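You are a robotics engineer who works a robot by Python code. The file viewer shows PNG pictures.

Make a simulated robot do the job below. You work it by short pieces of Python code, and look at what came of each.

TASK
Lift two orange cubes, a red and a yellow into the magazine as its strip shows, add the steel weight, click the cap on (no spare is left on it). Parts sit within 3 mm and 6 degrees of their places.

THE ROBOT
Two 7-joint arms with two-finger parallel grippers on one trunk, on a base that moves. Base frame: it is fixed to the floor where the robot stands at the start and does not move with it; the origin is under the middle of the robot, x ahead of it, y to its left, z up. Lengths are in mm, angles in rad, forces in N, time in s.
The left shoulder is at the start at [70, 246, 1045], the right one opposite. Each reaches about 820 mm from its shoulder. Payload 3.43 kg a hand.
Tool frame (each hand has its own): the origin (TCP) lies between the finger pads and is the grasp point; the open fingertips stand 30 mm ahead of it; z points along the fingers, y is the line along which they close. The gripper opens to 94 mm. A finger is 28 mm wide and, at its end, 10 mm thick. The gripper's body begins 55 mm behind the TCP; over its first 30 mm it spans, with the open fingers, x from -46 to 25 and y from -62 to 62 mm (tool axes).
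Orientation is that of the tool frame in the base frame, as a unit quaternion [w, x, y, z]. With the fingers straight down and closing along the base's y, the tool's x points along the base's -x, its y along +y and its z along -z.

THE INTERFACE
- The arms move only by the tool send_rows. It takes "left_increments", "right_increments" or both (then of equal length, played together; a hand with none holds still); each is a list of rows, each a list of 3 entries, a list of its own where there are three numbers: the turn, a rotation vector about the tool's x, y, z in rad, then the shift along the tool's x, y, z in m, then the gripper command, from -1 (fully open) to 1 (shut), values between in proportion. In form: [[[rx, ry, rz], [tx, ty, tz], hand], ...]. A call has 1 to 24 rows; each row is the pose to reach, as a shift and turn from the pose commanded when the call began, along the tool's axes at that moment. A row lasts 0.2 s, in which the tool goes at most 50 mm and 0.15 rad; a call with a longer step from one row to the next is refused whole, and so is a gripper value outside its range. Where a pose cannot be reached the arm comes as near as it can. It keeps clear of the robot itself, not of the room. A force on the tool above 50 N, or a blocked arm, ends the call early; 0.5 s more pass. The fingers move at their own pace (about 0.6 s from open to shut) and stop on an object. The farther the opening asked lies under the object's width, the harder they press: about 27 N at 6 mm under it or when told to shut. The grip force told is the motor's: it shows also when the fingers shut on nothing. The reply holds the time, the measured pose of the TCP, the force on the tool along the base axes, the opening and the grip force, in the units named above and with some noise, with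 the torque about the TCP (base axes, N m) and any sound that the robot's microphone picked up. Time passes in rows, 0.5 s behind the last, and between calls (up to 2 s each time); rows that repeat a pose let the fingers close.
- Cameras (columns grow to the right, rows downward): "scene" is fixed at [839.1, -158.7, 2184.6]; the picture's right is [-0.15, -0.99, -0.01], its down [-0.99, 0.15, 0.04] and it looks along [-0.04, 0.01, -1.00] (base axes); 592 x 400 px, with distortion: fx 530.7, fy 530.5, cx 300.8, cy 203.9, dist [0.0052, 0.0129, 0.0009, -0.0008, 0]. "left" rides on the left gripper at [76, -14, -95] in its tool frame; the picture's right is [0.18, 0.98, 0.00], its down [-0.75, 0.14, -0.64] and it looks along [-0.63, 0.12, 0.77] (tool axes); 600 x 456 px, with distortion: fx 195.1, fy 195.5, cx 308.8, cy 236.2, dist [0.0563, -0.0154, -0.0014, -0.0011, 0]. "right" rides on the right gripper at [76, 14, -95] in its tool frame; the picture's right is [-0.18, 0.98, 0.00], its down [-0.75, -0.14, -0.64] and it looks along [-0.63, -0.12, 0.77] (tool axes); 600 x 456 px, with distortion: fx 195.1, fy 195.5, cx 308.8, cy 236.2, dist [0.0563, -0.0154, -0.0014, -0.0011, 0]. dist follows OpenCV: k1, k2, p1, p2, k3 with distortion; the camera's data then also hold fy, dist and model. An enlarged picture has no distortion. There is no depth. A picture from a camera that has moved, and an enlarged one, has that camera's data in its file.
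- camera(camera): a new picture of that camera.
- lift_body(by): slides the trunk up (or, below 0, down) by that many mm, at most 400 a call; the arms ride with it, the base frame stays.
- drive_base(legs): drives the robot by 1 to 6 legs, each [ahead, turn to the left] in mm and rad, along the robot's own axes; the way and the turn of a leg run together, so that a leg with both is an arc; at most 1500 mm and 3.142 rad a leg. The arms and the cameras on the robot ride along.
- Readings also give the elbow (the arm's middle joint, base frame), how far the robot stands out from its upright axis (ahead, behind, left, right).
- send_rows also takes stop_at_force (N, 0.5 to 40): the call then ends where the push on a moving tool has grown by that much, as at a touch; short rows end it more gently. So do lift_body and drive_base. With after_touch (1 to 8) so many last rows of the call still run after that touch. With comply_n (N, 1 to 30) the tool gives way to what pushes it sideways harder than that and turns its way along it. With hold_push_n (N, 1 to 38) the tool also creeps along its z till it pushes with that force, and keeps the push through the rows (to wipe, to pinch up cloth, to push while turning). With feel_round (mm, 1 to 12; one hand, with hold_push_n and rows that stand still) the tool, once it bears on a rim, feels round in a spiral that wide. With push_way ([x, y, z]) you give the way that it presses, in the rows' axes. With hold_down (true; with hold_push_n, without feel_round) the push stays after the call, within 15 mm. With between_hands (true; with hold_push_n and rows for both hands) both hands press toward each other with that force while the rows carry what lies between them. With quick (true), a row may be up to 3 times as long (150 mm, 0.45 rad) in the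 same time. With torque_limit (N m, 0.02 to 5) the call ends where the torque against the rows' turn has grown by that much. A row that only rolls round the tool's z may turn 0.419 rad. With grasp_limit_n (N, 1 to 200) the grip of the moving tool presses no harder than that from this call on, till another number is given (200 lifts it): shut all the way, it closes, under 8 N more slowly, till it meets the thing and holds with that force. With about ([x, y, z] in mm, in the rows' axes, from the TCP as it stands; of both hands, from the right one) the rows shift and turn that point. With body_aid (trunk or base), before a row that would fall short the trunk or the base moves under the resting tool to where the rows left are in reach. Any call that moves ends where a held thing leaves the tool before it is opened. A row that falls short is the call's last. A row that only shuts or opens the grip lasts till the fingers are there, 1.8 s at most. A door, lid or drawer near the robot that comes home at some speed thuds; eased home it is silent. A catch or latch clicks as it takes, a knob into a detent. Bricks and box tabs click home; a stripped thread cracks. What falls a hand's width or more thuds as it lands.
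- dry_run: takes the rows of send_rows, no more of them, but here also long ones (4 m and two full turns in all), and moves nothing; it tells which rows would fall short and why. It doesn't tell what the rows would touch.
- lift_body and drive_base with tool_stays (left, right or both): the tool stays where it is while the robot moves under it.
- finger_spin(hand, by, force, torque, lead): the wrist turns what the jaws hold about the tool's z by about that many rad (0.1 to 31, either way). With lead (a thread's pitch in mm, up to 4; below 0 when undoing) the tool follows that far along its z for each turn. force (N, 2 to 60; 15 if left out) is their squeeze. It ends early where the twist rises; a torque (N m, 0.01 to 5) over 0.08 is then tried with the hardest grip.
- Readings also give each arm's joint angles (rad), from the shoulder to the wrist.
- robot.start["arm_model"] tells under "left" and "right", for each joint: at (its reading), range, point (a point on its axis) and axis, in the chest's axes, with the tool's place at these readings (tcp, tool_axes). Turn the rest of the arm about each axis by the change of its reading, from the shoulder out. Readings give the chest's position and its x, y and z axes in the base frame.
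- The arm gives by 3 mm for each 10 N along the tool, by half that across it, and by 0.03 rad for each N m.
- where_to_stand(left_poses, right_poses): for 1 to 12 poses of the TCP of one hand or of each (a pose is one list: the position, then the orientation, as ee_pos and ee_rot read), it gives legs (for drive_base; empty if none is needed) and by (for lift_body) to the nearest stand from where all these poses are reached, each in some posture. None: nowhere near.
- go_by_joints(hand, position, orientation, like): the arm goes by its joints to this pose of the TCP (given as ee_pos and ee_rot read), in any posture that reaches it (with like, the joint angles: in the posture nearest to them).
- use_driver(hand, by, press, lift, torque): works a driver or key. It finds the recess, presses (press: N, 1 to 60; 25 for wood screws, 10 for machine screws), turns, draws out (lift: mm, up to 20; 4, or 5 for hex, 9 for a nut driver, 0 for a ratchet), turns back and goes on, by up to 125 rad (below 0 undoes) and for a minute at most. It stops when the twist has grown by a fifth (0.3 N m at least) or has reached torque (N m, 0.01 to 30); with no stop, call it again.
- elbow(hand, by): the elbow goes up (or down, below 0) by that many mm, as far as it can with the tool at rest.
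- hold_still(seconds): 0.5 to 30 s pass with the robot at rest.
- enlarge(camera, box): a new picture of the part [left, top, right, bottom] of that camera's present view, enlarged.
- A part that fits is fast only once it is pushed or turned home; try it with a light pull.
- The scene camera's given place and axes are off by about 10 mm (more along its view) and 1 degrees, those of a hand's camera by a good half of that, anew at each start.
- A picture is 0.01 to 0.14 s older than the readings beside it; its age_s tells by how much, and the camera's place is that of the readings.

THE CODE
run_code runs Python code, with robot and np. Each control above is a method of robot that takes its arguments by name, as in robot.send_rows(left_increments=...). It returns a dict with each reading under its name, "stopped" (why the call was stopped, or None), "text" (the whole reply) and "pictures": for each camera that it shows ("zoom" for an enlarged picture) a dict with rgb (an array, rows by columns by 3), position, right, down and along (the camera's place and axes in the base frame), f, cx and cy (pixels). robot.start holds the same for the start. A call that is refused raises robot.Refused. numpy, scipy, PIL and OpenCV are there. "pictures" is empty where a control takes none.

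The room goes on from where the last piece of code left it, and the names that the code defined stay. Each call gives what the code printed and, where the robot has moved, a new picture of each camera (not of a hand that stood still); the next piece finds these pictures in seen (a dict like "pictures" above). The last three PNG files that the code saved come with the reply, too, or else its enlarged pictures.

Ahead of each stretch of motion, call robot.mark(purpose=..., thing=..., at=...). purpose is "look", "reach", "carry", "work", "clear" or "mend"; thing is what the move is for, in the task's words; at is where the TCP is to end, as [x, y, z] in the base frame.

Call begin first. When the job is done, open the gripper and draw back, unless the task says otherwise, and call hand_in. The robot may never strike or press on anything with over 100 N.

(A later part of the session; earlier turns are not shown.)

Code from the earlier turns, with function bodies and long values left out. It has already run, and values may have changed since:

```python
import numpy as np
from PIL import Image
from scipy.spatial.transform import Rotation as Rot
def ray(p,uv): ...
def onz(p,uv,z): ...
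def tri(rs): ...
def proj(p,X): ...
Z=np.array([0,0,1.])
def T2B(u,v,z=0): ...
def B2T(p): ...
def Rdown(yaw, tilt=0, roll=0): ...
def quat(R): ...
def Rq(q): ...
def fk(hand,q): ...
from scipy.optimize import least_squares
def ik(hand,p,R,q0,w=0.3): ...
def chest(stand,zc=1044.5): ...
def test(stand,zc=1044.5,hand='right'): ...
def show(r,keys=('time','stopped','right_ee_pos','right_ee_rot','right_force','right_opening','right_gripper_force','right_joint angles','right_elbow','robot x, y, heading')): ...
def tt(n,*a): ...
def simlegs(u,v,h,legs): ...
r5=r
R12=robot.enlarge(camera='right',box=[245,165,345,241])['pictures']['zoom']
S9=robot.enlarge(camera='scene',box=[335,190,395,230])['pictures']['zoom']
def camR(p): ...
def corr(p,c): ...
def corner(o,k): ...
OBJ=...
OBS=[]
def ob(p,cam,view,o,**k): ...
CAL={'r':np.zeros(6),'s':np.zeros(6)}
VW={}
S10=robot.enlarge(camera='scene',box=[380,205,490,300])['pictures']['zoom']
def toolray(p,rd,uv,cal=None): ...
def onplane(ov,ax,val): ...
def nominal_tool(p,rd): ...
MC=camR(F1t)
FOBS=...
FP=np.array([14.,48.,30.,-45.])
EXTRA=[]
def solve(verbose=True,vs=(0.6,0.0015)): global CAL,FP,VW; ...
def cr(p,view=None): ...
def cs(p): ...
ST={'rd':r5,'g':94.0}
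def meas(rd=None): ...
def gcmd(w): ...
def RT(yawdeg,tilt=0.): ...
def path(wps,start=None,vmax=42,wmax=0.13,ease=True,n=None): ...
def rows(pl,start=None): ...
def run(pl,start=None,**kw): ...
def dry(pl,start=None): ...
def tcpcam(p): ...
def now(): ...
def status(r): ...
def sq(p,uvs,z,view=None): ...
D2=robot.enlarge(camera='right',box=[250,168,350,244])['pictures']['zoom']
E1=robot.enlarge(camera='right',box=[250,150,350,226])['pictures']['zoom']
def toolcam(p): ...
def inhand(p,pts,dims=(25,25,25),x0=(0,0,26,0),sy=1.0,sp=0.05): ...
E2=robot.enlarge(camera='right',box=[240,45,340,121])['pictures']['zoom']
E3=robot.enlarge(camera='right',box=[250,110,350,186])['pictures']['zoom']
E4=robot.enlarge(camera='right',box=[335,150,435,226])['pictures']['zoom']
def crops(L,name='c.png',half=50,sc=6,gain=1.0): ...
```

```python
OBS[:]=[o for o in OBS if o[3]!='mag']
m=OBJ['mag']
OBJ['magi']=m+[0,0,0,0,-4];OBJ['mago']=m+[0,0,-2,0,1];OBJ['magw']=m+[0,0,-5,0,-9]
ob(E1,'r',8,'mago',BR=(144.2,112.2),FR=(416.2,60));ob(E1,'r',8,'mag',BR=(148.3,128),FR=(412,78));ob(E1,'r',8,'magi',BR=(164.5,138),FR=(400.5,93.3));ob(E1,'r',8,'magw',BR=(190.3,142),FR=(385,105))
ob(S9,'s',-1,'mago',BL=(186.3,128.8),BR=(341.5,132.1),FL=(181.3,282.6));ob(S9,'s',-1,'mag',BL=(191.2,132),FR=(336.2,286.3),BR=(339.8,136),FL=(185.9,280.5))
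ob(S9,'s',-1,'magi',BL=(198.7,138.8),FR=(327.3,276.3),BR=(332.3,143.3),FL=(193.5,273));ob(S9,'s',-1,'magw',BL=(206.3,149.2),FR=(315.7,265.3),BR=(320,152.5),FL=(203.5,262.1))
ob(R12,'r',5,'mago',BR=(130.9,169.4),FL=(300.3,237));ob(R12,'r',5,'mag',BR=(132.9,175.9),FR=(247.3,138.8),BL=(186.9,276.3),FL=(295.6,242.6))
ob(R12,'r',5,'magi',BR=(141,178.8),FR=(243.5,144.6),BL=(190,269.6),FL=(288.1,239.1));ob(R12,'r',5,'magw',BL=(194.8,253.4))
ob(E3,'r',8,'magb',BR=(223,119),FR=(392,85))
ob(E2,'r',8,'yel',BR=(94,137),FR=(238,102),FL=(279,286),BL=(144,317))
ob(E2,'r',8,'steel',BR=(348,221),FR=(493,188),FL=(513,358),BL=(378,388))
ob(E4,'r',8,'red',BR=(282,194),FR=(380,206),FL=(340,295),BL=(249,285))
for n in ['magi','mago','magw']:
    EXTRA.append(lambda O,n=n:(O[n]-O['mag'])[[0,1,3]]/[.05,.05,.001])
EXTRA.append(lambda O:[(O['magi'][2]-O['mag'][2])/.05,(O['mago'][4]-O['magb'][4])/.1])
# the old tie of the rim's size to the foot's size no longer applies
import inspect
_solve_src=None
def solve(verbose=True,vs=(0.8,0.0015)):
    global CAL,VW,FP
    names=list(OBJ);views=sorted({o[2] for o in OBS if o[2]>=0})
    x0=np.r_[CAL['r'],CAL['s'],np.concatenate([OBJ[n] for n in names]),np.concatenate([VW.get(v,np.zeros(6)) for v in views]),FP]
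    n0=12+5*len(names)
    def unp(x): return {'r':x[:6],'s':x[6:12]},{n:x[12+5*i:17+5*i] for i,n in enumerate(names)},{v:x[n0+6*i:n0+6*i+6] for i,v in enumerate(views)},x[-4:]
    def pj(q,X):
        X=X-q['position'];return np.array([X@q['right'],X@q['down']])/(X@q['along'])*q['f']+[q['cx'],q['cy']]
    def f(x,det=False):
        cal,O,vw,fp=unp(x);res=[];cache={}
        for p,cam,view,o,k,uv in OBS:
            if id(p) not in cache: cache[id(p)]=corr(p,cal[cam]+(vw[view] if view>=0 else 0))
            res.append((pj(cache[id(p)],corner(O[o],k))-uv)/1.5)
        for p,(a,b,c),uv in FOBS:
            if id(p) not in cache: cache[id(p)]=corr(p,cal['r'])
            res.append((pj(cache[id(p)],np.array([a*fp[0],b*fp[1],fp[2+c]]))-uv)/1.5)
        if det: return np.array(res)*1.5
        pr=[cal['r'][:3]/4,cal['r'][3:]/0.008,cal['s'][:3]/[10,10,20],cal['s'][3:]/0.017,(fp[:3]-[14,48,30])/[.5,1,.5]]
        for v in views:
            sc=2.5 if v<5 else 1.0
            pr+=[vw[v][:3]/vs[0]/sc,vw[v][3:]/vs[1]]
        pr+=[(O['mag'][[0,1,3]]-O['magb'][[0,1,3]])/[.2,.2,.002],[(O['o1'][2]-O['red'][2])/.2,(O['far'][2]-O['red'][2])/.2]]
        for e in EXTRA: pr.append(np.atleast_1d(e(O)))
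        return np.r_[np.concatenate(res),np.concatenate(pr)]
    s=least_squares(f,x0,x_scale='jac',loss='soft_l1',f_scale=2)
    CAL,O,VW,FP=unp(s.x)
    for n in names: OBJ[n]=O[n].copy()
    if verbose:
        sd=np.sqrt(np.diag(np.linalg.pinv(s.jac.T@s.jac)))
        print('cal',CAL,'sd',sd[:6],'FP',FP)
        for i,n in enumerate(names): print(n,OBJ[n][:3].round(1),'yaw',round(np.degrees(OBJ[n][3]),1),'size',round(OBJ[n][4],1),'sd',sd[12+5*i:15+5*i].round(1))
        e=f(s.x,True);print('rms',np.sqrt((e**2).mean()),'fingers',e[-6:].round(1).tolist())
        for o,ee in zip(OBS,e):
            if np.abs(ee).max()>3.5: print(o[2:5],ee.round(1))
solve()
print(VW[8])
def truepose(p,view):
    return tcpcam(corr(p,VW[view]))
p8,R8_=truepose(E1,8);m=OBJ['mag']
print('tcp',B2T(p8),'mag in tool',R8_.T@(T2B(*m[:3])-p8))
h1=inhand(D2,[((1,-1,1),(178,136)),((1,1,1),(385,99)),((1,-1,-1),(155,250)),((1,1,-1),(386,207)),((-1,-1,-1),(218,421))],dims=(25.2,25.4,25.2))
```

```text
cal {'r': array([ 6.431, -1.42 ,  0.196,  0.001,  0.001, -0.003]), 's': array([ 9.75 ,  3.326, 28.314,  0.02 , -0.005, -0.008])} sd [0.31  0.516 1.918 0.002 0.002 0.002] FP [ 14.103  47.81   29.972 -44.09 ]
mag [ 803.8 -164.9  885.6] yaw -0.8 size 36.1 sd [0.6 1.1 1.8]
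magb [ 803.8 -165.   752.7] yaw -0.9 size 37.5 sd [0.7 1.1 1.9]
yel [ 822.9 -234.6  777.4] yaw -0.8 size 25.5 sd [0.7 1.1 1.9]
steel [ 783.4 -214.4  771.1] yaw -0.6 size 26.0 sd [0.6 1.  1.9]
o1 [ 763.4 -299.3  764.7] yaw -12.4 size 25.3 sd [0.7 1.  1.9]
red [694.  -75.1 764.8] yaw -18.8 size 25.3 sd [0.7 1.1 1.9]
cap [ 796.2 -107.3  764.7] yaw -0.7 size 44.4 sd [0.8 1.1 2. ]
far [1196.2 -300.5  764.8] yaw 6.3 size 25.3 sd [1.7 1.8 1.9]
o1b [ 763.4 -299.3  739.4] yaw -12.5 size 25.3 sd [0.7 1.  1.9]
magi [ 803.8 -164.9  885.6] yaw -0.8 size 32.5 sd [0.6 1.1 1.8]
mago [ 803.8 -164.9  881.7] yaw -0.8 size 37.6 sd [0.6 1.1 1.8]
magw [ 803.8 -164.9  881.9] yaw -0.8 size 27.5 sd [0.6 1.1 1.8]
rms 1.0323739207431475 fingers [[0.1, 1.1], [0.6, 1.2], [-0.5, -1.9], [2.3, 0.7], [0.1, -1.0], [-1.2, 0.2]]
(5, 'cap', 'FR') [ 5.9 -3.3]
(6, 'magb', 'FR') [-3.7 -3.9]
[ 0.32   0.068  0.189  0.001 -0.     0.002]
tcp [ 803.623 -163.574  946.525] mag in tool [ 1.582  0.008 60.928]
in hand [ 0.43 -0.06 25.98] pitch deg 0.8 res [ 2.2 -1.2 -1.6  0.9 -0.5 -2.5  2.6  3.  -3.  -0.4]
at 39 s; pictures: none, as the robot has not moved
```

```python
Rm=RT(90+np.degrees(m[3]))
def over(h,R,zc):
    # TCP so that the held part's centre h (tool axes) is on the tube's axis at height zc
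    return T2B(m[0],m[1],zc)-R@np.array(h[:3])
st=(p8,R8_)
pl=path([(over(h1,Rm,905),Rm,0),(over(h1,Rm,891.3),Rm,0)],st,vmax=9)
print([B2T(p[0]).round(1) for p in pl])
r=run(pl,st,stop_at_force=5)
G1=robot.enlarge(camera='right',box=[250,160,350,236])['pictures']['zoom']
```

```text
[array([ 803.6, -163.8,  944. ]), array([ 803.7, -164.3,  938. ]), array([ 803.7, -164.5,  931.9]), array([ 803.7, -164.5,  925.8]), array([ 803.7, -164.5,  919.8]), array([ 803.7, -164.5,  917.3])]
t 40.4 stopped None | T [ 803.1 -164.4  915.3] yaw 88.97 zT [ 0.003 -0.005 -1.   ] y_z -0.0033 | F [0.3, -0.1, 0.5] M [0.04, 0.0, 0.01] open 25.0 grip 26.8
  q [2.365, 1.18, 0.817, 1.85, -0.74, -1.812, 0.965] elbow [ 901. -485. 1126.] chest z 1045.1
  >> right joints allow a turn about the tool's z of: [3.491, -4.014]
at 40 s; pictures: scene, right, 105_zoom.png
```

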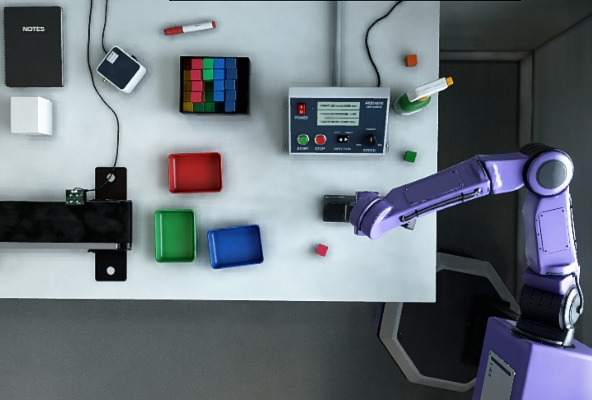

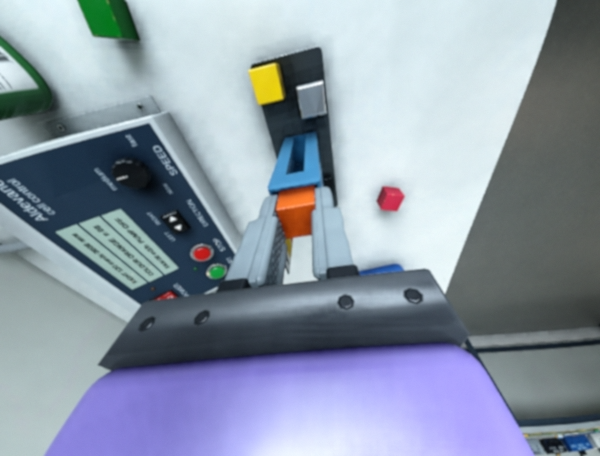

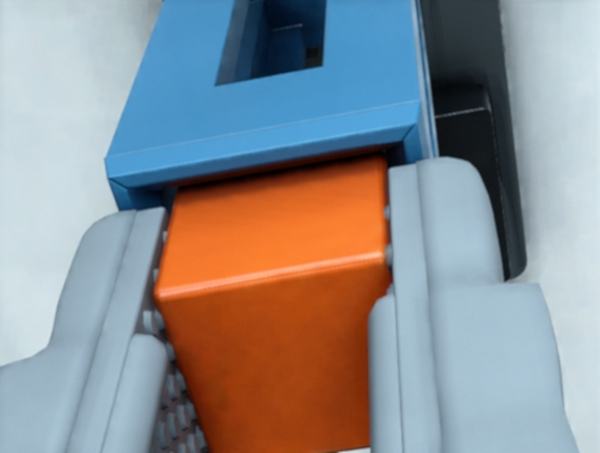

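```python
st=ST['cmd']
robot.mark(purpose='clear',thing='orange cube',at=T2B(795,-158,940).tolist())
pl=[(st[0],st[1],40),(st[0],st[1],40)]
ST['g']=40
pl+=path([(T2B(795,-158,940),RT(87),42)],st,vmax=25)
r=run(pl,st)
G2=robot.enlarge(camera='right',box=[235,100,385,250])['pictures']['zoom']
```

```text
t 42.2 stopped None | T [ 795.9 -158.5  938.4] yaw 87.02 zT [ 0.003  0.    -1.   ] y_z -0.0028 | F [-0.2, 0.0, -0.4] M [-0.01, 0.07, -0.02] open 41.9 grip 0.1
  q [2.402, 1.131, 0.817, 1.822, -0.674, -1.841, 1.019] elbow [ 894. -477. 1138.] chest z 1045.1
  >> right joints allow a turn about the tool's z of: [3.316, -4.189]
at 42 s; pictures: scene, right, 108_zoom.png
```

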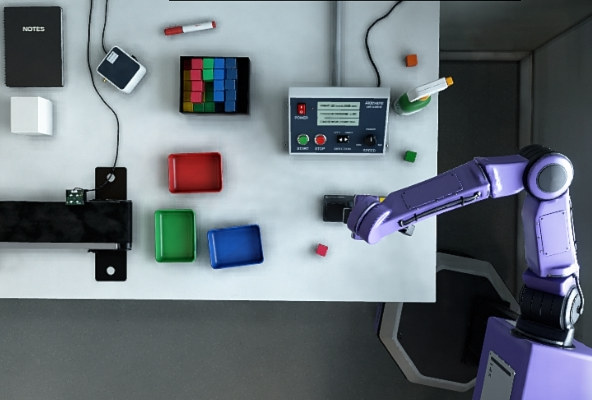

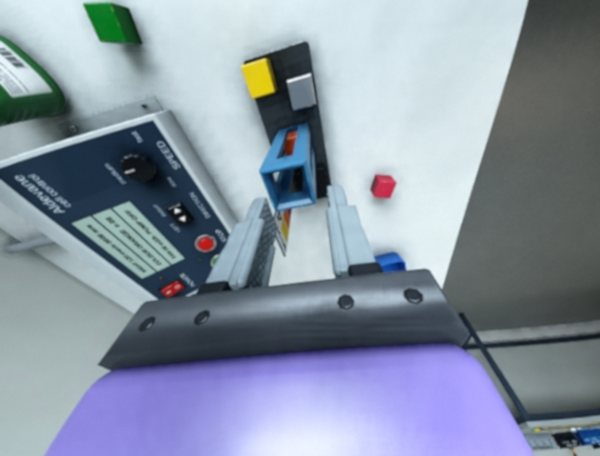

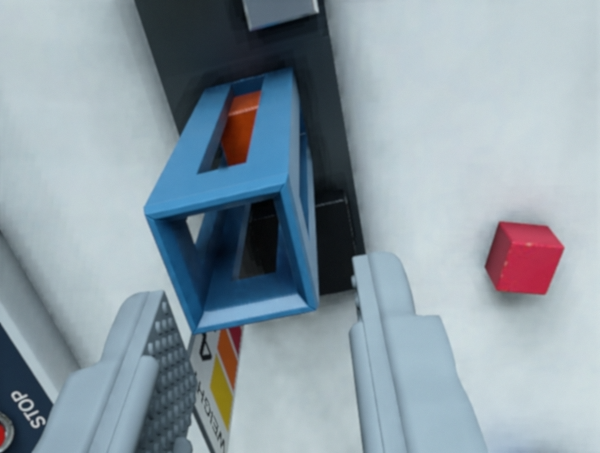

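```python
G3=robot.enlarge(camera='right',box=[240,140,340,216])['pictures']['zoom']
st=tcpcam(G3);print(B2T(st[0]))
o=OBJ['red'];Rg=RT(90+np.degrees(o[3]));pg=T2B(o[0],o[1],779)
pl=path([(T2B(735,-110,925),RT(79),44),(T2B(o[0],o[1],835),Rg,44),(pg,Rg,40)],st,vmax=36)
pl+=[(pg,Rg,40),(pg,Rg,0)]
dry(pl,st)
robot.mark(purpose='reach',thing='red cube',at=pg.tolist())
r=run(pl,st)
H1=robot.enlarge(camera='right',box=[250,168,350,244])['pictures']['zoom']
print(B2T(tcpcam(H1)[0]))
```

```text
[ 794.857 -158.166  939.506]
12 rows; dry: every row is in reach
t 45.2 stopped None | T [695.1 -72.2 779.6] yaw 71.37 zT [-0.001  0.004 -1.   ] y_z 0.0024 | F [-0.3, 0.7, 0.8] M [-0.04, 0.01, 0.01] open 24.9 grip 26.6
  q [1.943, 0.672, 0.831, 1.574, -0.89, -1.279, 1.225] elbow [ 825. -347. 1114.] chest z 1046.9
  >> right joints allow a turn about the tool's z of: [2.967, -4.363]
[694.524 -70.331 780.822]
at 45 s; pictures: scene, right, 110_zoom.png, 113_zoom.png
```

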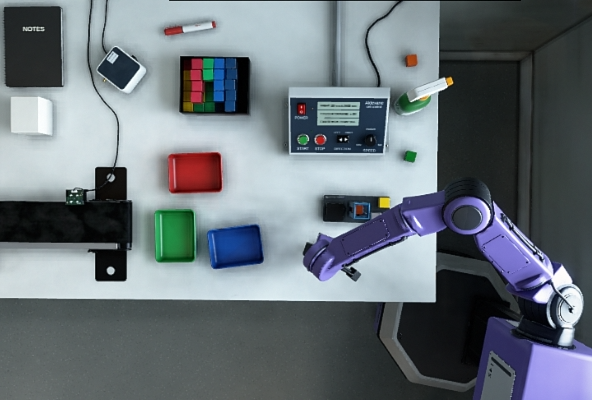

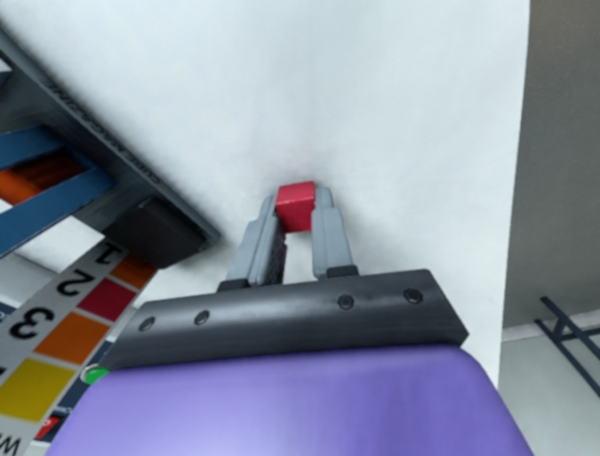

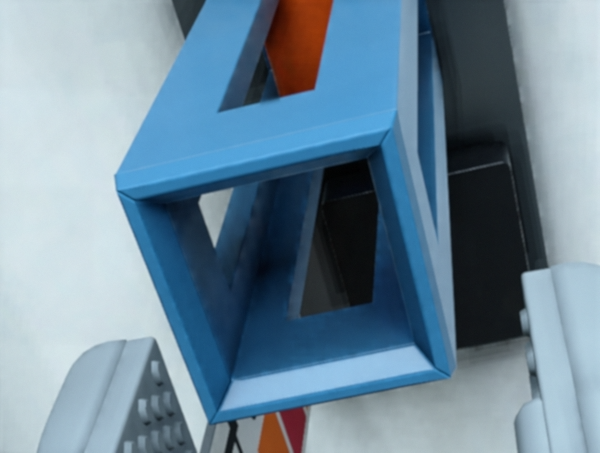

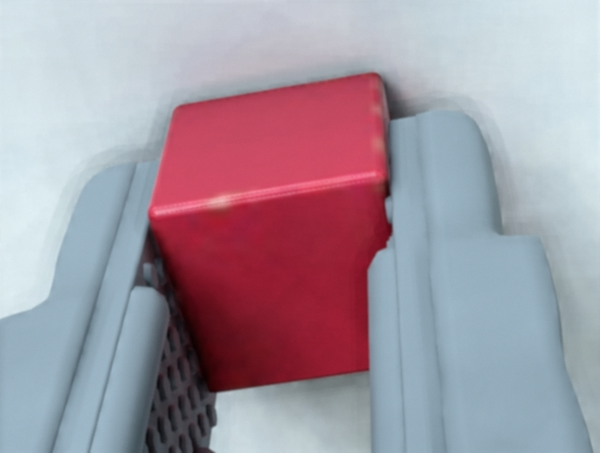

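```python
def inhand(p,pts,dims=(25.2,25.4,25.2),x0=(0,0,26,0),sy=1.0,sp=0.05):
    q=toolcam(p)
    def f(x):
        R=Rot.from_euler('y',x[3]).as_matrix()
        r=[proj(q,x[:3]+R@(np.array(k)*np.array(dims)/2))[0]-uv for k,uv in pts]
        return np.r_[np.concatenate(r)/2,x[1]/sy,(x[3]-x0[3])/sp]
    s=least_squares(f,np.array(x0,float));print('in hand',s.x[:3].round(2),'pitch deg',np.degrees(s.x[3]).round(2),'res',(2*s.fun[:-2]).round(1));return s.x
h2=inhand(H1,[((1,-1,1),(174,107)),((1,1,1),(381,71)),((1,-1,-1),(149,215)),((1,1,-1),(385,175)),((-1,-1,-1),(210,392))])
H2=robot.enlarge(camera='right',box=[90,180,230,286])['pictures']['zoom']
H3=robot.enlarge(camera='right',box=[0,110,170,270])['pictures']['zoom']
print(B2T(tcpcam(H2)[0]))
for n,p in [('cap',H2),('magb',H3)]:
    print(n,{k:proj(cr(p),corner(OBJ[n],k))[0].round().tolist() for k in ['BR','FR','FL','BL']})
Image.fromarray(np.clip((H2['rgb']/255.)**0.55*255,0,255).astype(np.uint8)).resize((1200,906),Image.BICUBIC).save('h2.png')
```

```text
in hand [ 3.6   0.08 27.37] pitch deg 0.46 res [ 1.7 -0.7 -1.  -0.4 -0.2 -0.7 -0.5  0.6  0.2  1.2]
[694.524 -70.331 780.822]
cap {'BR': [53.0, 211.0], 'FR': [222.0, 99.0], 'FL': [457.0, 290.0], 'BL': [294.0, 370.0]}
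magb {'BR': [97.0, 129.0], 'FR': [186.0, 33.0], 'FL': [387.0, 199.0], 'BL': [296.0, 267.0]}
at 45 s; pictures: h2.png
```

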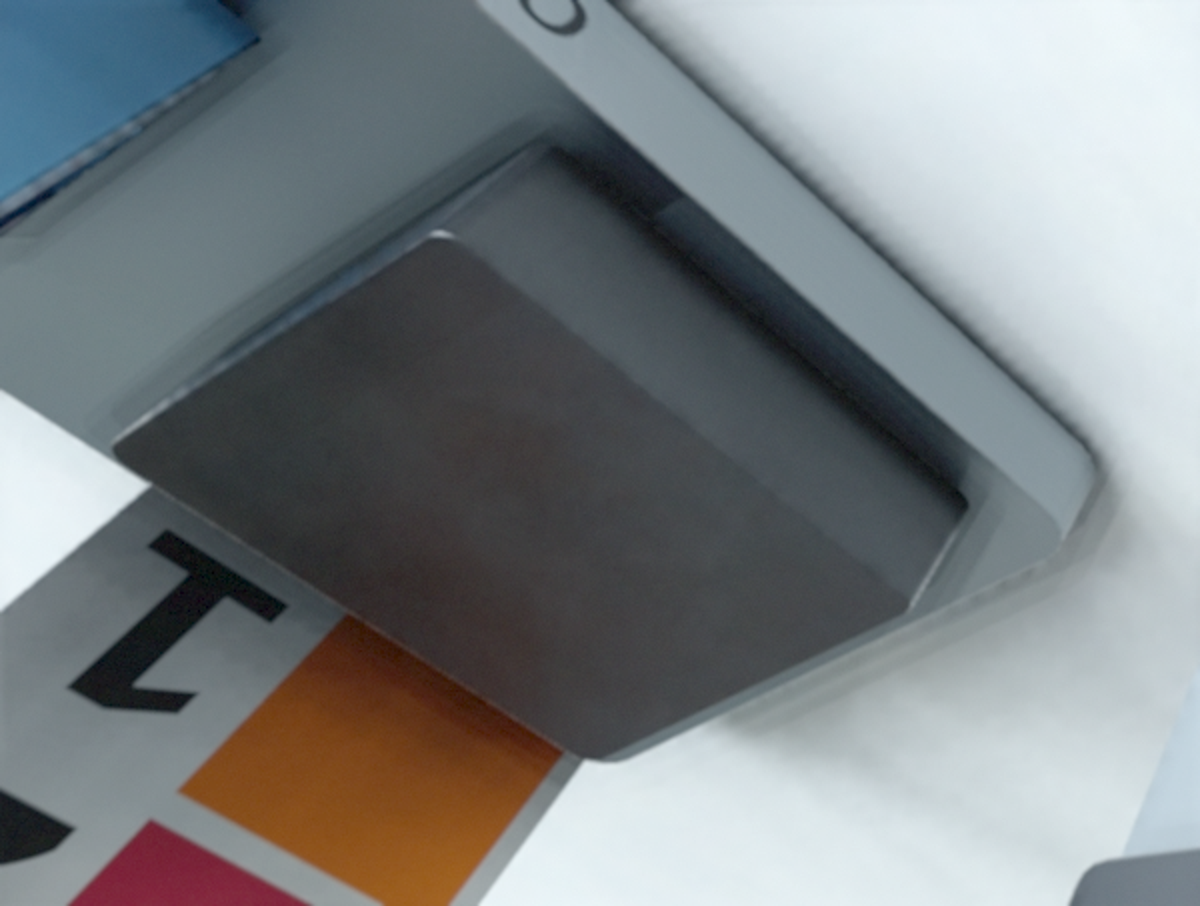

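```python
ob(H2,'r',10,'cap',BR=(53,226),FR=(221,113),FL=(458,306),BL=(301,386))
OBJ['capb']=OBJ['cap']-np.array([0,0,12,0,0])
ob(H2,'r',10,'capb',FR=(272,70),FL=(486,252))
ob(H2,'r',10,'magb',FL=(130,20))
EXTRA.append(lambda O:(O['cap']-O['capb'])[[0,1,3,4]]/[.1,.1,.002,.1])
ob(G3,'r',9,'mago',BR=(115,175),FR=(395,112));ob(G3,'r',9,'mag',BR=(117,192),FR=(390,130),BL=(210,424),FL=(450,377));ob(G3,'r',9,'magi',BR=(136,201),FR=(380,146),BL=(220,411),FL=(437,369))
OBS[:]=[o for o in OBS if not (o[2]==5 and o[3]=='cap' and o[4]=='FR')]
solve();print(VW[9],VW[10])
m=OBJ['mag'];Rm=RT(90+np.degrees(m[3]))
st=truepose(H2,10)
pl=path([(T2B(697,-75,850),RT(73),0),(T2B(745,-115,940),RT(81),0),(over(h2,Rm,915),Rm,0)],st,vmax=32)
dry(pl,st)
robot.mark(purpose='carry',thing='red cube',at=over(h2,Rm,891).tolist())
r=run(pl,st)
```

```text
cal {'r': array([ 6.6  , -1.41 ,  0.06 ,  0.001, -0.001, -0.002]), 's': array([ 9.359,  3.124, 27.996,  0.019, -0.004, -0.009])} sd [0.296 0.508 1.88  0.002 0.002 0.002] FP [ 14.115  47.869  29.973 -44.166]
mag [ 803.8 -164.9  885.9] yaw -0.7 size 36.1 sd [0.6 1.  1.7]
magb [ 803.9 -164.9  752.7] yaw -0.8 size 37.6 sd [0.6 1.  1.8]
yel [ 823.  -234.6  777.8] yaw -0.9 size 25.5 sd [0.6 1.  1.8]
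steel [ 783.5 -214.4  771.5] yaw -0.6 size 26.0 sd [0.6 1.  1.8]
o1 [ 763.4 -299.3  765.4] yaw -12.5 size 25.2 sd [0.7 1.  1.7]
red [694.2 -75.2 765.4] yaw -18.8 size 25.3 sd [0.6 1.  1.7]
cap [ 796.  -107.3  766.1] yaw -0.3 size 44.6 sd [0.7 1.  1.8]
far [1196.2 -300.2  765.4] yaw 6.4 size 25.3 sd [1.5 1.7 1.7]
o1b [ 763.4 -299.3  740.1] yaw -12.5 size 25.3 sd [0.7 1.  1.8]
magi [ 803.8 -164.9  885.9] yaw -0.7 size 32.6 sd [0.6 1.  1.7]
mago [ 803.8 -164.9  882.1] yaw -0.7 size 37.6 sd [0.6 1.  1.7]
magw [ 803.8 -164.9  882.2] yaw -0.7 size 27.5 sd [0.6 1.  1.7]
capb [ 796.  -107.4  752.9] yaw -0.2 size 44.6 sd [0.7 1.  1.8]
rms 1.0457414461506427 fingers [[0.2, 0.9], [0.7, 1.3], [-0.3, -2.0], [2.5, 0.8], [-0.1, -1.0], [-1.3, 0.3]]
(5, 'cap', 'FL') [ 4.7 -0.5]
(6, 'magb', 'FR') [-3.5 -5. ]
(10, 'cap', 'BL') [-4.3 -3.1]
[-0.01   0.144  0.431 -0.    -0.     0.   ] [-0.287 -1.406 -0.347  0.001 -0.001  0.   ]
11 rows; dry: every row is in reach
t 48.0 stopped None | T [ 802.9 -165.7  939.8] yaw 88.97 zT [-0.     0.006 -1.   ] y_z 0.0005 | F [0.3, -0.1, 1.7] M [0.04, 0.01, 0.02] open 24.9 grip 27.2
  q [2.428, 1.169, 0.808, 1.838, -0.679, -1.862, 0.983] elbow [ 900. -487. 1129.] chest z 1044.6
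  >> right joints allow a turn about the tool's z of: [3.491, -4.189]
at 48 s; pictures: scene, right
```

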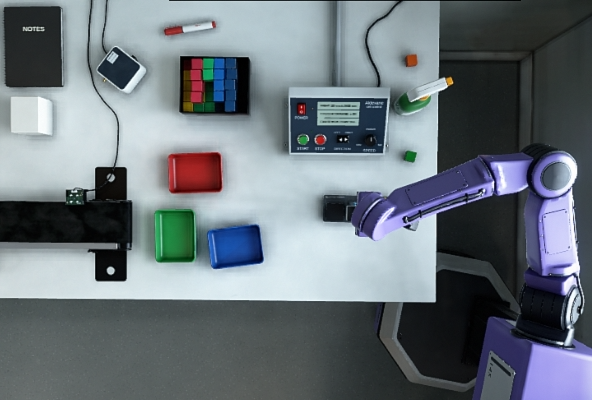

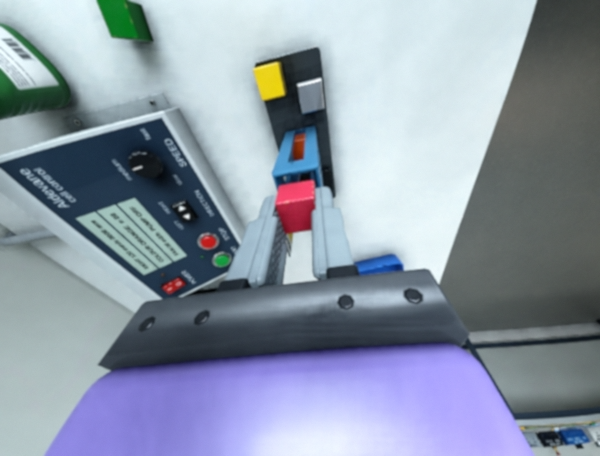

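```python
I1=robot.enlarge(camera='right',box=[250,150,350,226])['pictures']['zoom']
print(B2T(tcpcam(I1)[0]))
for n in ['mago','mag','magi']: print(n,{k:proj(cr(I1),corner(OBJ[n],k))[0].round().tolist() for k in ['BR','FR']})
```

```text
[ 804.358 -163.286  940.34 ]
mago {'BR': [142.0, 130.0], 'FR': [422.0, 76.0]}
mag {'BR': [145.0, 146.0], 'FR': [418.0, 94.0]}
magi {'BR': [162.0, 156.0], 'FR': [407.0, 110.0]}
at 48 s; pictures: 120_zoom.png
```

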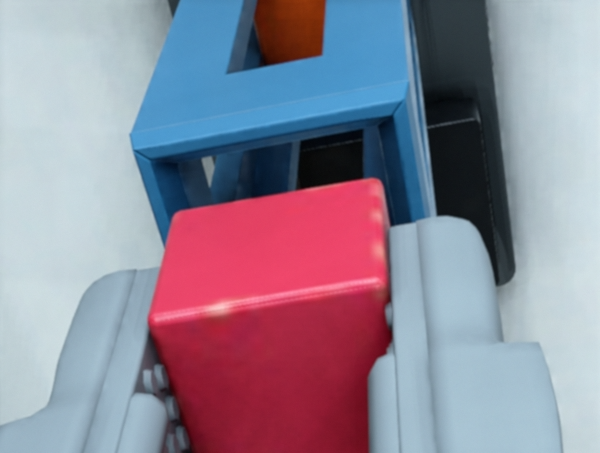

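```python
def locate(L,sp=1.0,sr=0.0012):
    """L: list of (pic,obj,{corner:uv}); all from one reading. returns true TCP pose"""
    def f(x):
        r=[]
        for p,n,d in L:
            q=corr(p,CAL['r']+x)
            for k,uv in d.items(): r.append((proj(q,corner(OBJ[n],k))[0]-uv)/1.5)
        return np.r_[np.concatenate(r),x[:3]/sp,x[3:]/sr]
    s=least_squares(f,np.zeros(6),x_scale=[1,1,1,.001,.001,.001])
    pose=tcpcam(corr(L[0][0],s.x));print('located',B2T(pose[0]).round(2),'corr',s.x.round(3),'res',(s.fun[:-6]*1.5).round(1));return pose
st=locate([(I1,'mago',dict(BR=(129,134),FR=(408,80))),(I1,'mag',dict(BR=(133,150),FR=(405,98))),(I1,'magi',dict(BR=(150,160),FR=(393,114)))])
pe=over(h2,Rm,0);pe[2]=917.6
pl=path([(pe+[0,0,14],Rm,0),(pe,Rm,0)],st,vmax=9)
print([B2T(p[0]).round(1) for p in pl])
r=run(pl,st,stop_at_force=5)
I2=robot.enlarge(camera='right',box=[250,160,350,236])['pictures']['zoom']
```

```text
located [ 802.64 -163.41  940.32] corr [ 1.619 -0.361 -0.291  0.     0.     0.   ] res [ 0.5 -0.3  0.6  0.2 -0.4 -0.2 -0.3  0.1 -0.3  0.   0.4  0.1]
[array([ 803.2, -162.5,  937.6]), array([ 803.9, -161.3,  932. ]), array([ 803.9, -161.3,  926.3]), array([ 803.9, -161.3,  920.5]), array([ 803.9, -161.3,  917.6])]
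t 49.6 stopped None | T [ 805.6 -162.   919.9] yaw 89.38 zT [-0.     0.006 -1.   ] y_z 0.0005 | F [0.8, -0.2, -0.3] M [-0.02, -0.01, -0.02] open 24.9 grip 26.8
  q [2.384, 1.173, 0.796, 1.841, -0.737, -1.796, 0.942] elbow [ 897. -486. 1128.] chest z 1044.6
  >> right joints allow a turn about the tool's z of: [3.491, -4.014]
at 50 s; pictures: scene, right, 122_zoom.png
```

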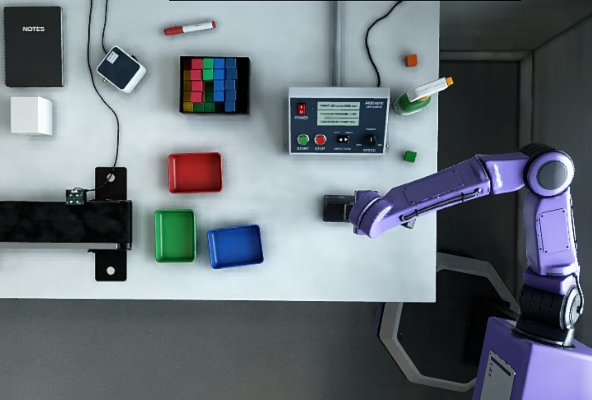

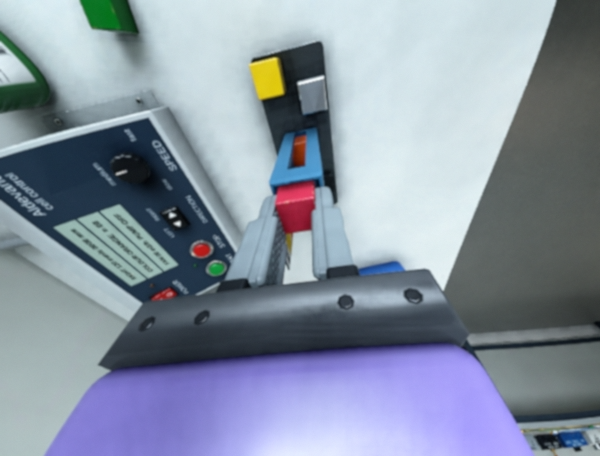

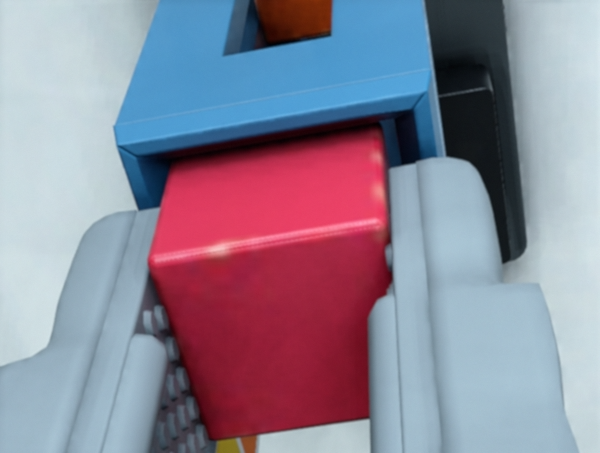

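```python
def s_tool(p,rd,uv):
    o,v=ray(cs(p),uv);P,R=meas(rd);return R.T@(o-P),R.T@v
for n,uv,zs in [('block corner a',(124,163),(-60,-85,-110)),('block corner b',(112,232),(-60,-85,-110)),('body corner',(308,127),(-85,-110)),('body corner2',(186,106),(-85,-110)),('cam',(470,292),(-95,-115)),('cam2',(450,342),(-95,-115)),('wrist end',(325,372),(-190,)),('wrist side',(180,290),(-150,-190)),('fingertip',(172,80),(30,))]:
    print(n,[onplane(s_tool(S10,r5,uv),2,z).round() for z in zs])
S11=robot.enlarge(camera='scene',box=[335,175,435,255])['pictures']['zoom']
Lc=robot.enlarge(camera='left',box=[0,100,160,300])
```

```text
block corner a [array([-44., -15., -60.]), array([-48., -17., -85.]), array([ -53.,  -19., -110.])]
block corner b [array([-43.,  16., -60.]), array([-48.,  14., -85.]), array([ -52.,   11., -110.])]
body corner [array([ 27., -47., -85.]), array([  21.,  -48., -110.])]
body corner2 [array([-27., -46., -85.]), array([ -32.,  -47., -110.])]
cam [array([107.,  10., -95.]), array([ 100.,    8., -115.])]
cam2 [array([103.,  33., -95.]), array([  96.,   30., -115.])]
wrist end [array([  25.,   42., -190.])]
wrist side [array([ -28.,   26., -150.]), array([ -36.,   21., -190.])]
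fingertip [array([-13., -53.,  30.])]
at 50 s; pictures: 124_zoom.png, 125_zoom.png
```

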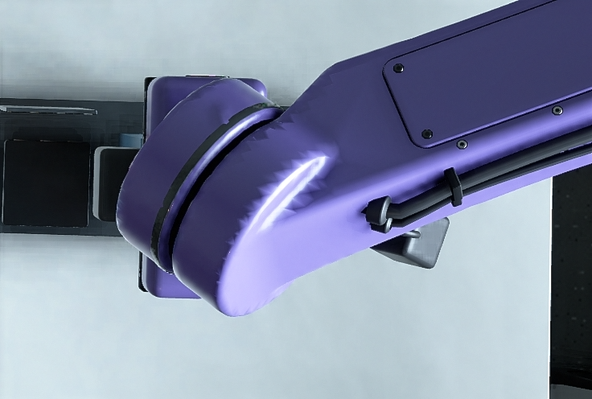

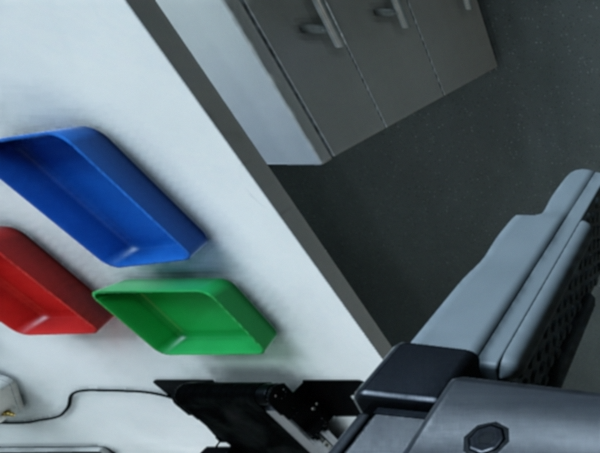

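```python
st=ST['cmd'];o=OBJ['far'];TF=0.6
Rf=RT(90+np.degrees(o[3]),TF)
pl=[(st[0],st[1],42),(st[0],st[1],42)]
ST['g']=42
pl+=path([(T2B(812,-178,950),RT(90,0.04),44),(T2B(900,-330,955),RT(92,0.3),46),(T2B(1030,-430,920),RT(95,0.55),46),(T2B(1165,-420,870),Rf,46)],st,vmax=42)
# grasp pose: fingertip centre 4 mm beyond and 3 mm above the cube's centre
def tiltgrasp(c,R,dv,dz):
    hd=-R[:,0].copy();hd[2]=0;hd/=np.linalg.norm(hd)
    return c+dv*hd+dz*Z-30*R[:,2]
pgf=tiltgrasp(T2B(o[0],o[1],752.7),Rf,4,2.5);print(B2T(pgf))
dry(pl+[(pgf-60*Rf[:,2],Rf,46),(pgf,Rf,46)],st)
robot.mark(purpose='reach',thing='second orange cube',at=pgf.tolist())
r=run(pl,st)
```

```text
[1197.649 -313.055  779.96 ]
21 rows; dry: every row is in reach
t 54.2 stopped None | T [1166.7 -419.1  867.9] yaw -263.2 zT [-0.07   0.563 -0.824] y_z 0.0037 | F [-0.3, 0.1, -0.1] M [0.04, 0.0, 0.0] open 46.3 grip 0.1
  q [2.588, 2.096, 1.241, 1.171, -0.997, -2.044, -0.435] elbow [ 878. -644.  937.] chest z 1044.6
  >> right joints allow a turn about the tool's z of: [3.665, -2.618]
at 54 s; pictures: scene, right
```

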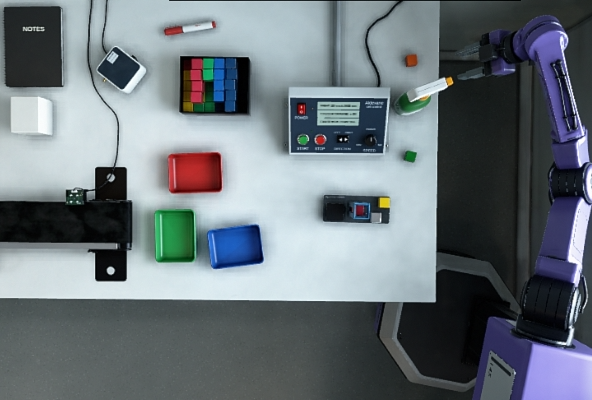

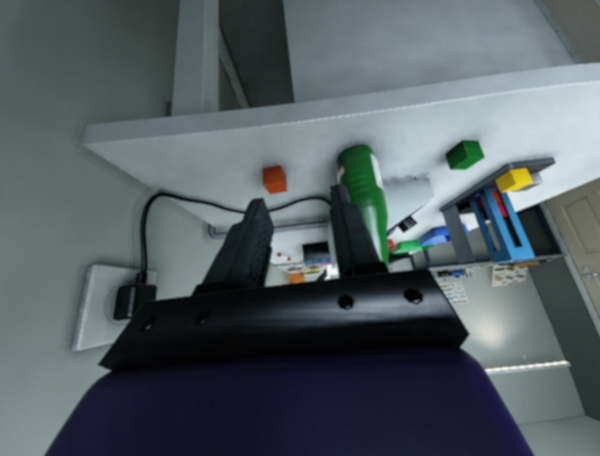

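```python
r11=r
J1=robot.enlarge(camera='right',box=[225,142,325,218])['pictures']['zoom']
J2=robot.enlarge(camera='right',box=[440,150,560,275])['pictures']['zoom']
J3=robot.enlarge(camera='scene',box=[385,10,575,135])['pictures']['zoom']
print(B2T(tcpcam(J1)[0]))
print({k:proj(cr(J1),corner(OBJ['far'],k))[0].round().tolist() for k in ['BR','FR','FL','BL']})
print({k:proj(cr(J1),corner(OBJ['far']-np.array([0,0,25.3,0,0]),k))[0].round().tolist() for k in ['BR','FR','FL','BL']})
```

```text
[1166.841 -418.251  870.473]
{'BR': [239.0, 250.0], 'FR': [353.0, 230.0], 'FL': [382.0, 287.0], 'BL': [277.0, 305.0]}
{'BR': [234.0, 149.0], 'FR': [344.0, 128.0], 'FL': [373.0, 192.0], 'BL': [272.0, 211.0]}
at 54 s; pictures: 129_zoom.png, 130_zoom.png, 131_zoom.png
```

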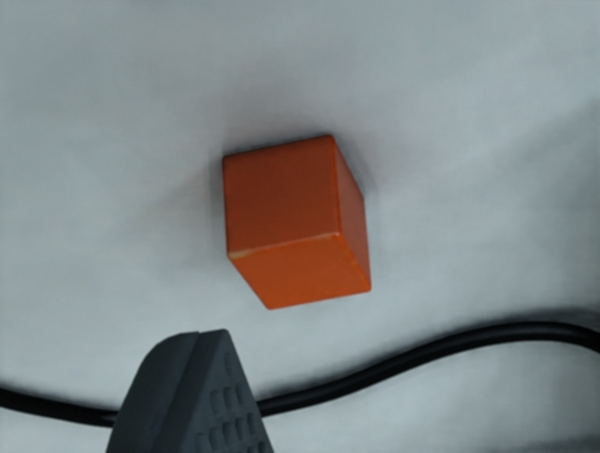

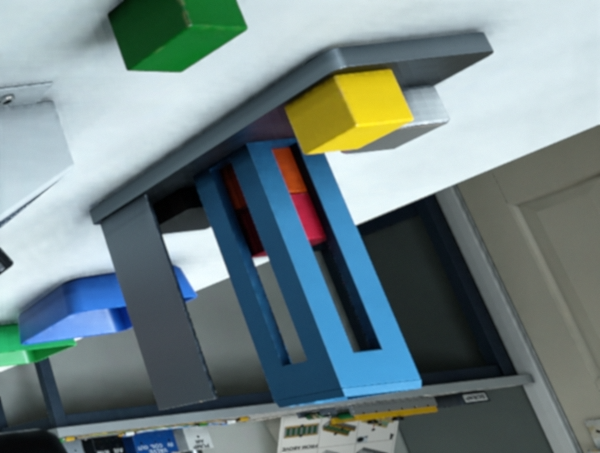

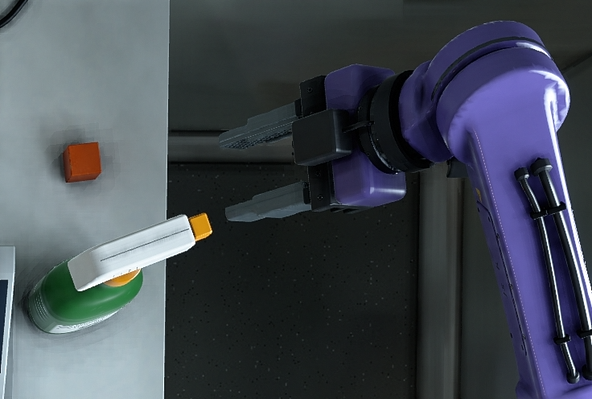

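```python
ob(J1,'r',11,'far',BR=(228,256),FR=(341,233),FL=(372,291),BL=(268,310))
OBJ['farb']=OBJ['far']-np.array([0,0,25.3,0,0])
ob(J1,'r',11,'farb',BR=(222,157),FR=(332,134))
EXTRA.append(lambda O:(O['far']-O['farb']-np.array([0,0,O['far'][4],0,0]))/[.1,.1,.2,.002,.1])
solve(verbose=False);o=OBJ['far'];print(o,np.degrees(o[3]),VW[11],CAL['r'])
st=truepose(J1,11);print(B2T(st[0]))
Rf=RT(90+np.degrees(o[3]),TF)
pgf=tiltgrasp(T2B(o[0],o[1],752.7),Rf,4,2.5);print(B2T(pgf))
ppre=pgf-42*Rf[:,2]
pl=path([(ppre,Rf,44)],st,vmax=32)
dry(pl+[(pgf,Rf,40)],st)
r=run(pl,st)
```

```text
[1197.852 -300.059  765.645    0.126   25.246] 7.213063117985777 [ 0.619 -0.439 -0.027  0.001  0.001  0.   ] [ 6.555 -1.288 -0.564  0.001 -0.    -0.003]
[1166.1   -418.389  870.076]
[1199.477 -312.895  779.96 ]
7 rows; dry: every row is in reach
t 55.9 stopped None | T [1203.6 -337.2  814.1] yaw -262.79 zT [-0.073  0.561 -0.825] y_z 0.0029 | F [-0.5, -0.5, 0.4] M [0.01, -0.02, -0.03] open 44.8 grip 0.0
  q [2.698, 1.71, 0.429, 0.742, -0.625, -1.504, -0.862] elbow [ 914. -583. 1007.] chest z 1043.6
  >> right joints allow a turn about the tool's z of: [3.84, -2.094]
at 56 s; pictures: scene, right
```

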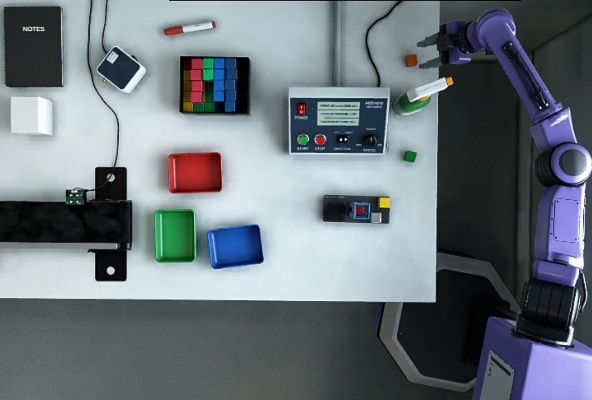

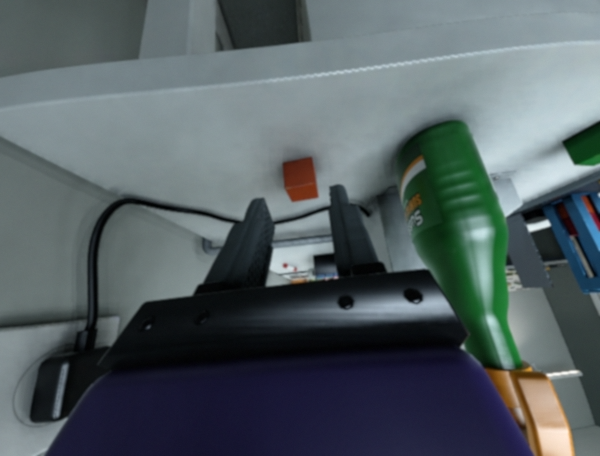

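```python
K1=robot.enlarge(camera='right',box=[250,140,350,216])['pictures']['zoom']
print(B2T(tcpcam(K1)[0]))
for n in ['far','farb']: print(n,{k:proj(cr(K1),corner(OBJ[n],k))[0].round().tolist() for k in ['BR','FR','FL','BL']})
```

```text
[1202.648 -335.938  813.846]
far {'BR': [207.0, 286.0], 'FR': [390.0, 254.0], 'FL': [410.0, 339.0], 'BL': [250.0, 365.0]}
farb {'BR': [195.0, 129.0], 'FR': [370.0, 96.0], 'FL': [391.0, 197.0], 'BL': [238.0, 225.0]}
at 56 s; pictures: 135_zoom.png
```

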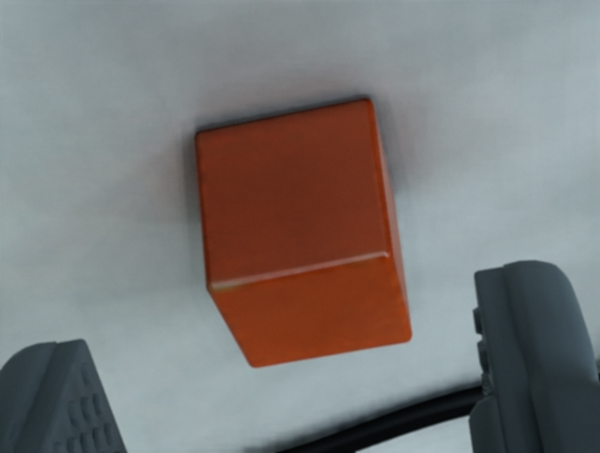

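```python
st=locate([(K1,'far',dict(BR=(207,288),FR=(390,255),FL=(412,340),BL=(250,368))),(K1,'farb',dict(BR=(195,132),FR=(371,97)))])
pl=path([(pgf,Rf,38)],st,vmax=18)+[(pgf,Rf,38),(pgf,Rf,0)]
r=run(pl,st)
K2=robot.enlarge(camera='right',box=[250,160,350,236])['pictures']['zoom']
print(B2T(tcpcam(K2)[0]))
```

```text
located [1202.72 -335.78  813.47] corr [-0.091 -0.285  0.257  0.    -0.     0.   ] res [ 0.4  0.1  0.6  1.2 -1.5  0.7  1.  -0.9  0.1 -1.4 -0.7  0.1]
t 58.2 stopped None | T [1200.9 -313.2  781.5] yaw -262.96 zT [-0.064  0.563 -0.824] y_z -0.0065 | F [0.0, 1.3, -0.2] M [0.01, -0.03, 0.02] open 25.1 grip 26.7
  q [2.117, 1.408, 0.19, 0.67, 0.199, -1.244, -1.218] elbow [ 917. -535. 1048.] chest z 1048.5
  >> right joints allow a turn about the tool's z of: [4.363, -1.745]
[1200.301 -311.794  780.284]
at 58 s; pictures: scene, right, 137_zoom.png
```

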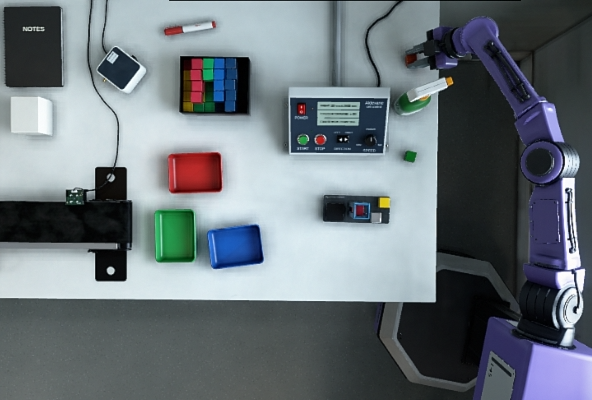

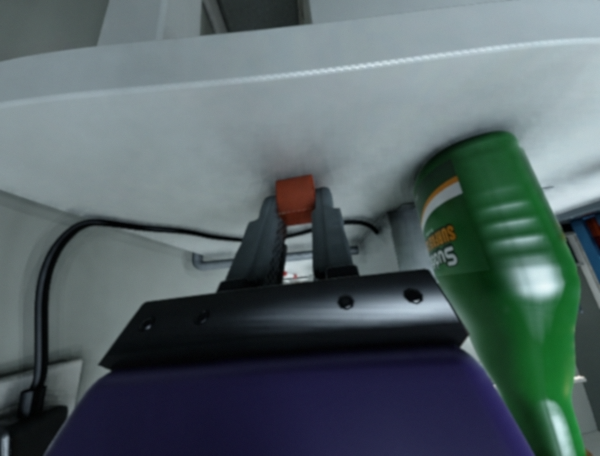

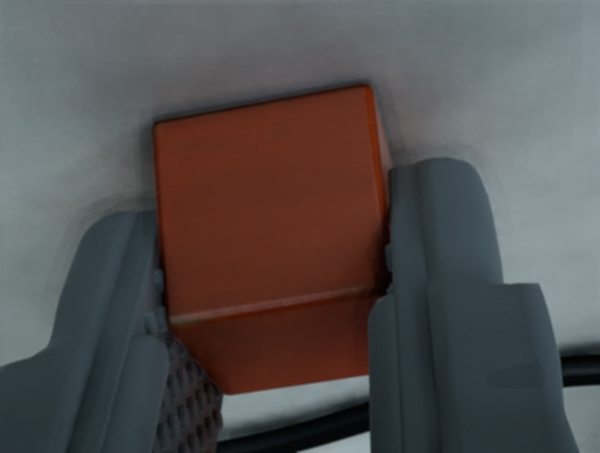

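```python
pts3=[((1,-1,1),(152,124)),((1,1,1),(372,83)),((1,-1,-1),(168,321)),((-1,-1,-1),(226,396))]
h3=inhand(K2,pts3,x0=(0,0,33,0.6),sp=0.02)
print('expected',Rf.T@(T2B(o[0],o[1],752.7)-pgf))
st=(pgf,Rf)
robot.mark(purpose='carry',thing='second orange cube',at=T2B(804,-178,918).tolist())
pl=path([(pgf+T2B(1,-8,18),Rf,0),(pgf+T2B(2,-42,45),Rf,0)],st,vmax=25)
r=run(pl,st)
K3=robot.enlarge(camera='right',box=[250,160,350,236])['pictures']['zoom']
```

```text
in hand [ 5.69  0.14 30.66] pitch deg 33.74 res [ 2.7 -1.9 -0.9  0.4 -1.3  1.8 -0.6 -0.5]
expected [ 4.713  0.    29.805]
t 59.7 stopped None | T [1199.7 -356.6  824.5] yaw -262.96 zT [-0.064  0.563 -0.824] y_z -0.0065 | F [-0.1, 0.8, 0.3] M [0.01, 0.01, -0.02] open 25.1 grip 26.7
  q [2.981, 1.323, -0.747, 0.827, 0.316, -1.276, -1.255] elbow [ 913. -567. 1092.] chest z 1047.4
  >> right joints allow a turn about the tool's z of: [4.363, -1.745]
at 60 s; pictures: scene, right, 140_zoom.png
```

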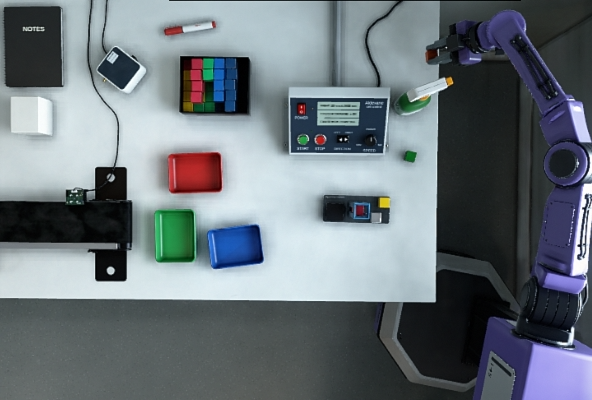

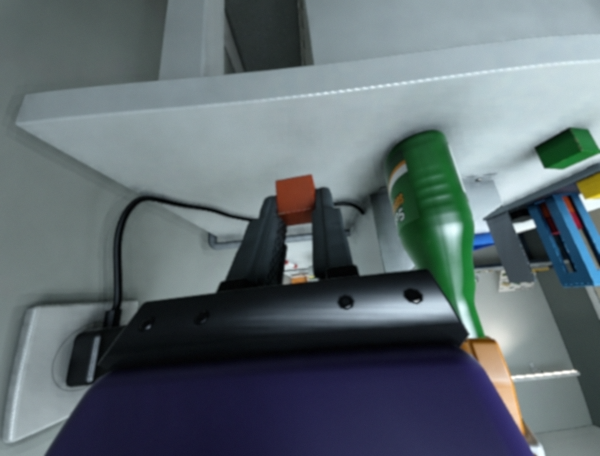

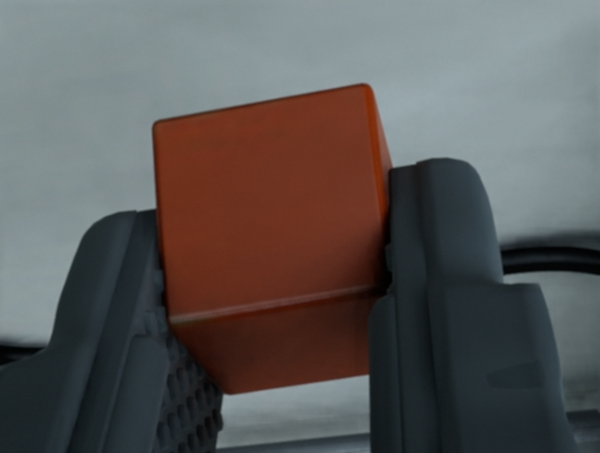

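```python
st=now();m=OBJ['mag']
Rm3=RT(90+np.degrees(m[3]),0.595)
h3=np.array([5.2,0.1,30.2])
pl=path([(T2B(1170,-412,850),Rf,0),(T2B(1050,-415,885),RT(95,0.6),0),(T2B(900,-320,945),RT(92,0.6),0),(T2B(820,-215,950),Rm3,0),(over(h3,Rm3,914),Rm3,0)],st,vmax=33)
print(np.array([B2T(p[0]) for p in pl]).round())
dry(pl,st)
```

```text
[[1200. -359.  826.]
 [1197. -370.  830.]
 [1191. -388.  836.]
 [1180. -406.  844.]
 [1161. -413.  854.]
 [1133. -416.  863.]
 [1102. -417.  871.]
 [1070. -416.  879.]
 [1043. -414.  888.]
 [1018. -407.  898.]
 [ 992. -394.  910.]
 [ 967. -378.  922.]
 [ 943. -359.  933.]
 [ 920. -339.  941.]
 [ 899. -319.  945.]
 [ 879. -298.  947.]
 [ 859. -274.  948.]
 [ 840. -249.  949.]
 [ 825. -224.  950.]
 [ 815. -204.  949.]
 [ 809. -190.  945.]
 [ 805. -181.  943.]
 [ 804. -178.  942.]]
23 rows; dry: every row is in reach
at 60 s; pictures: scene
```

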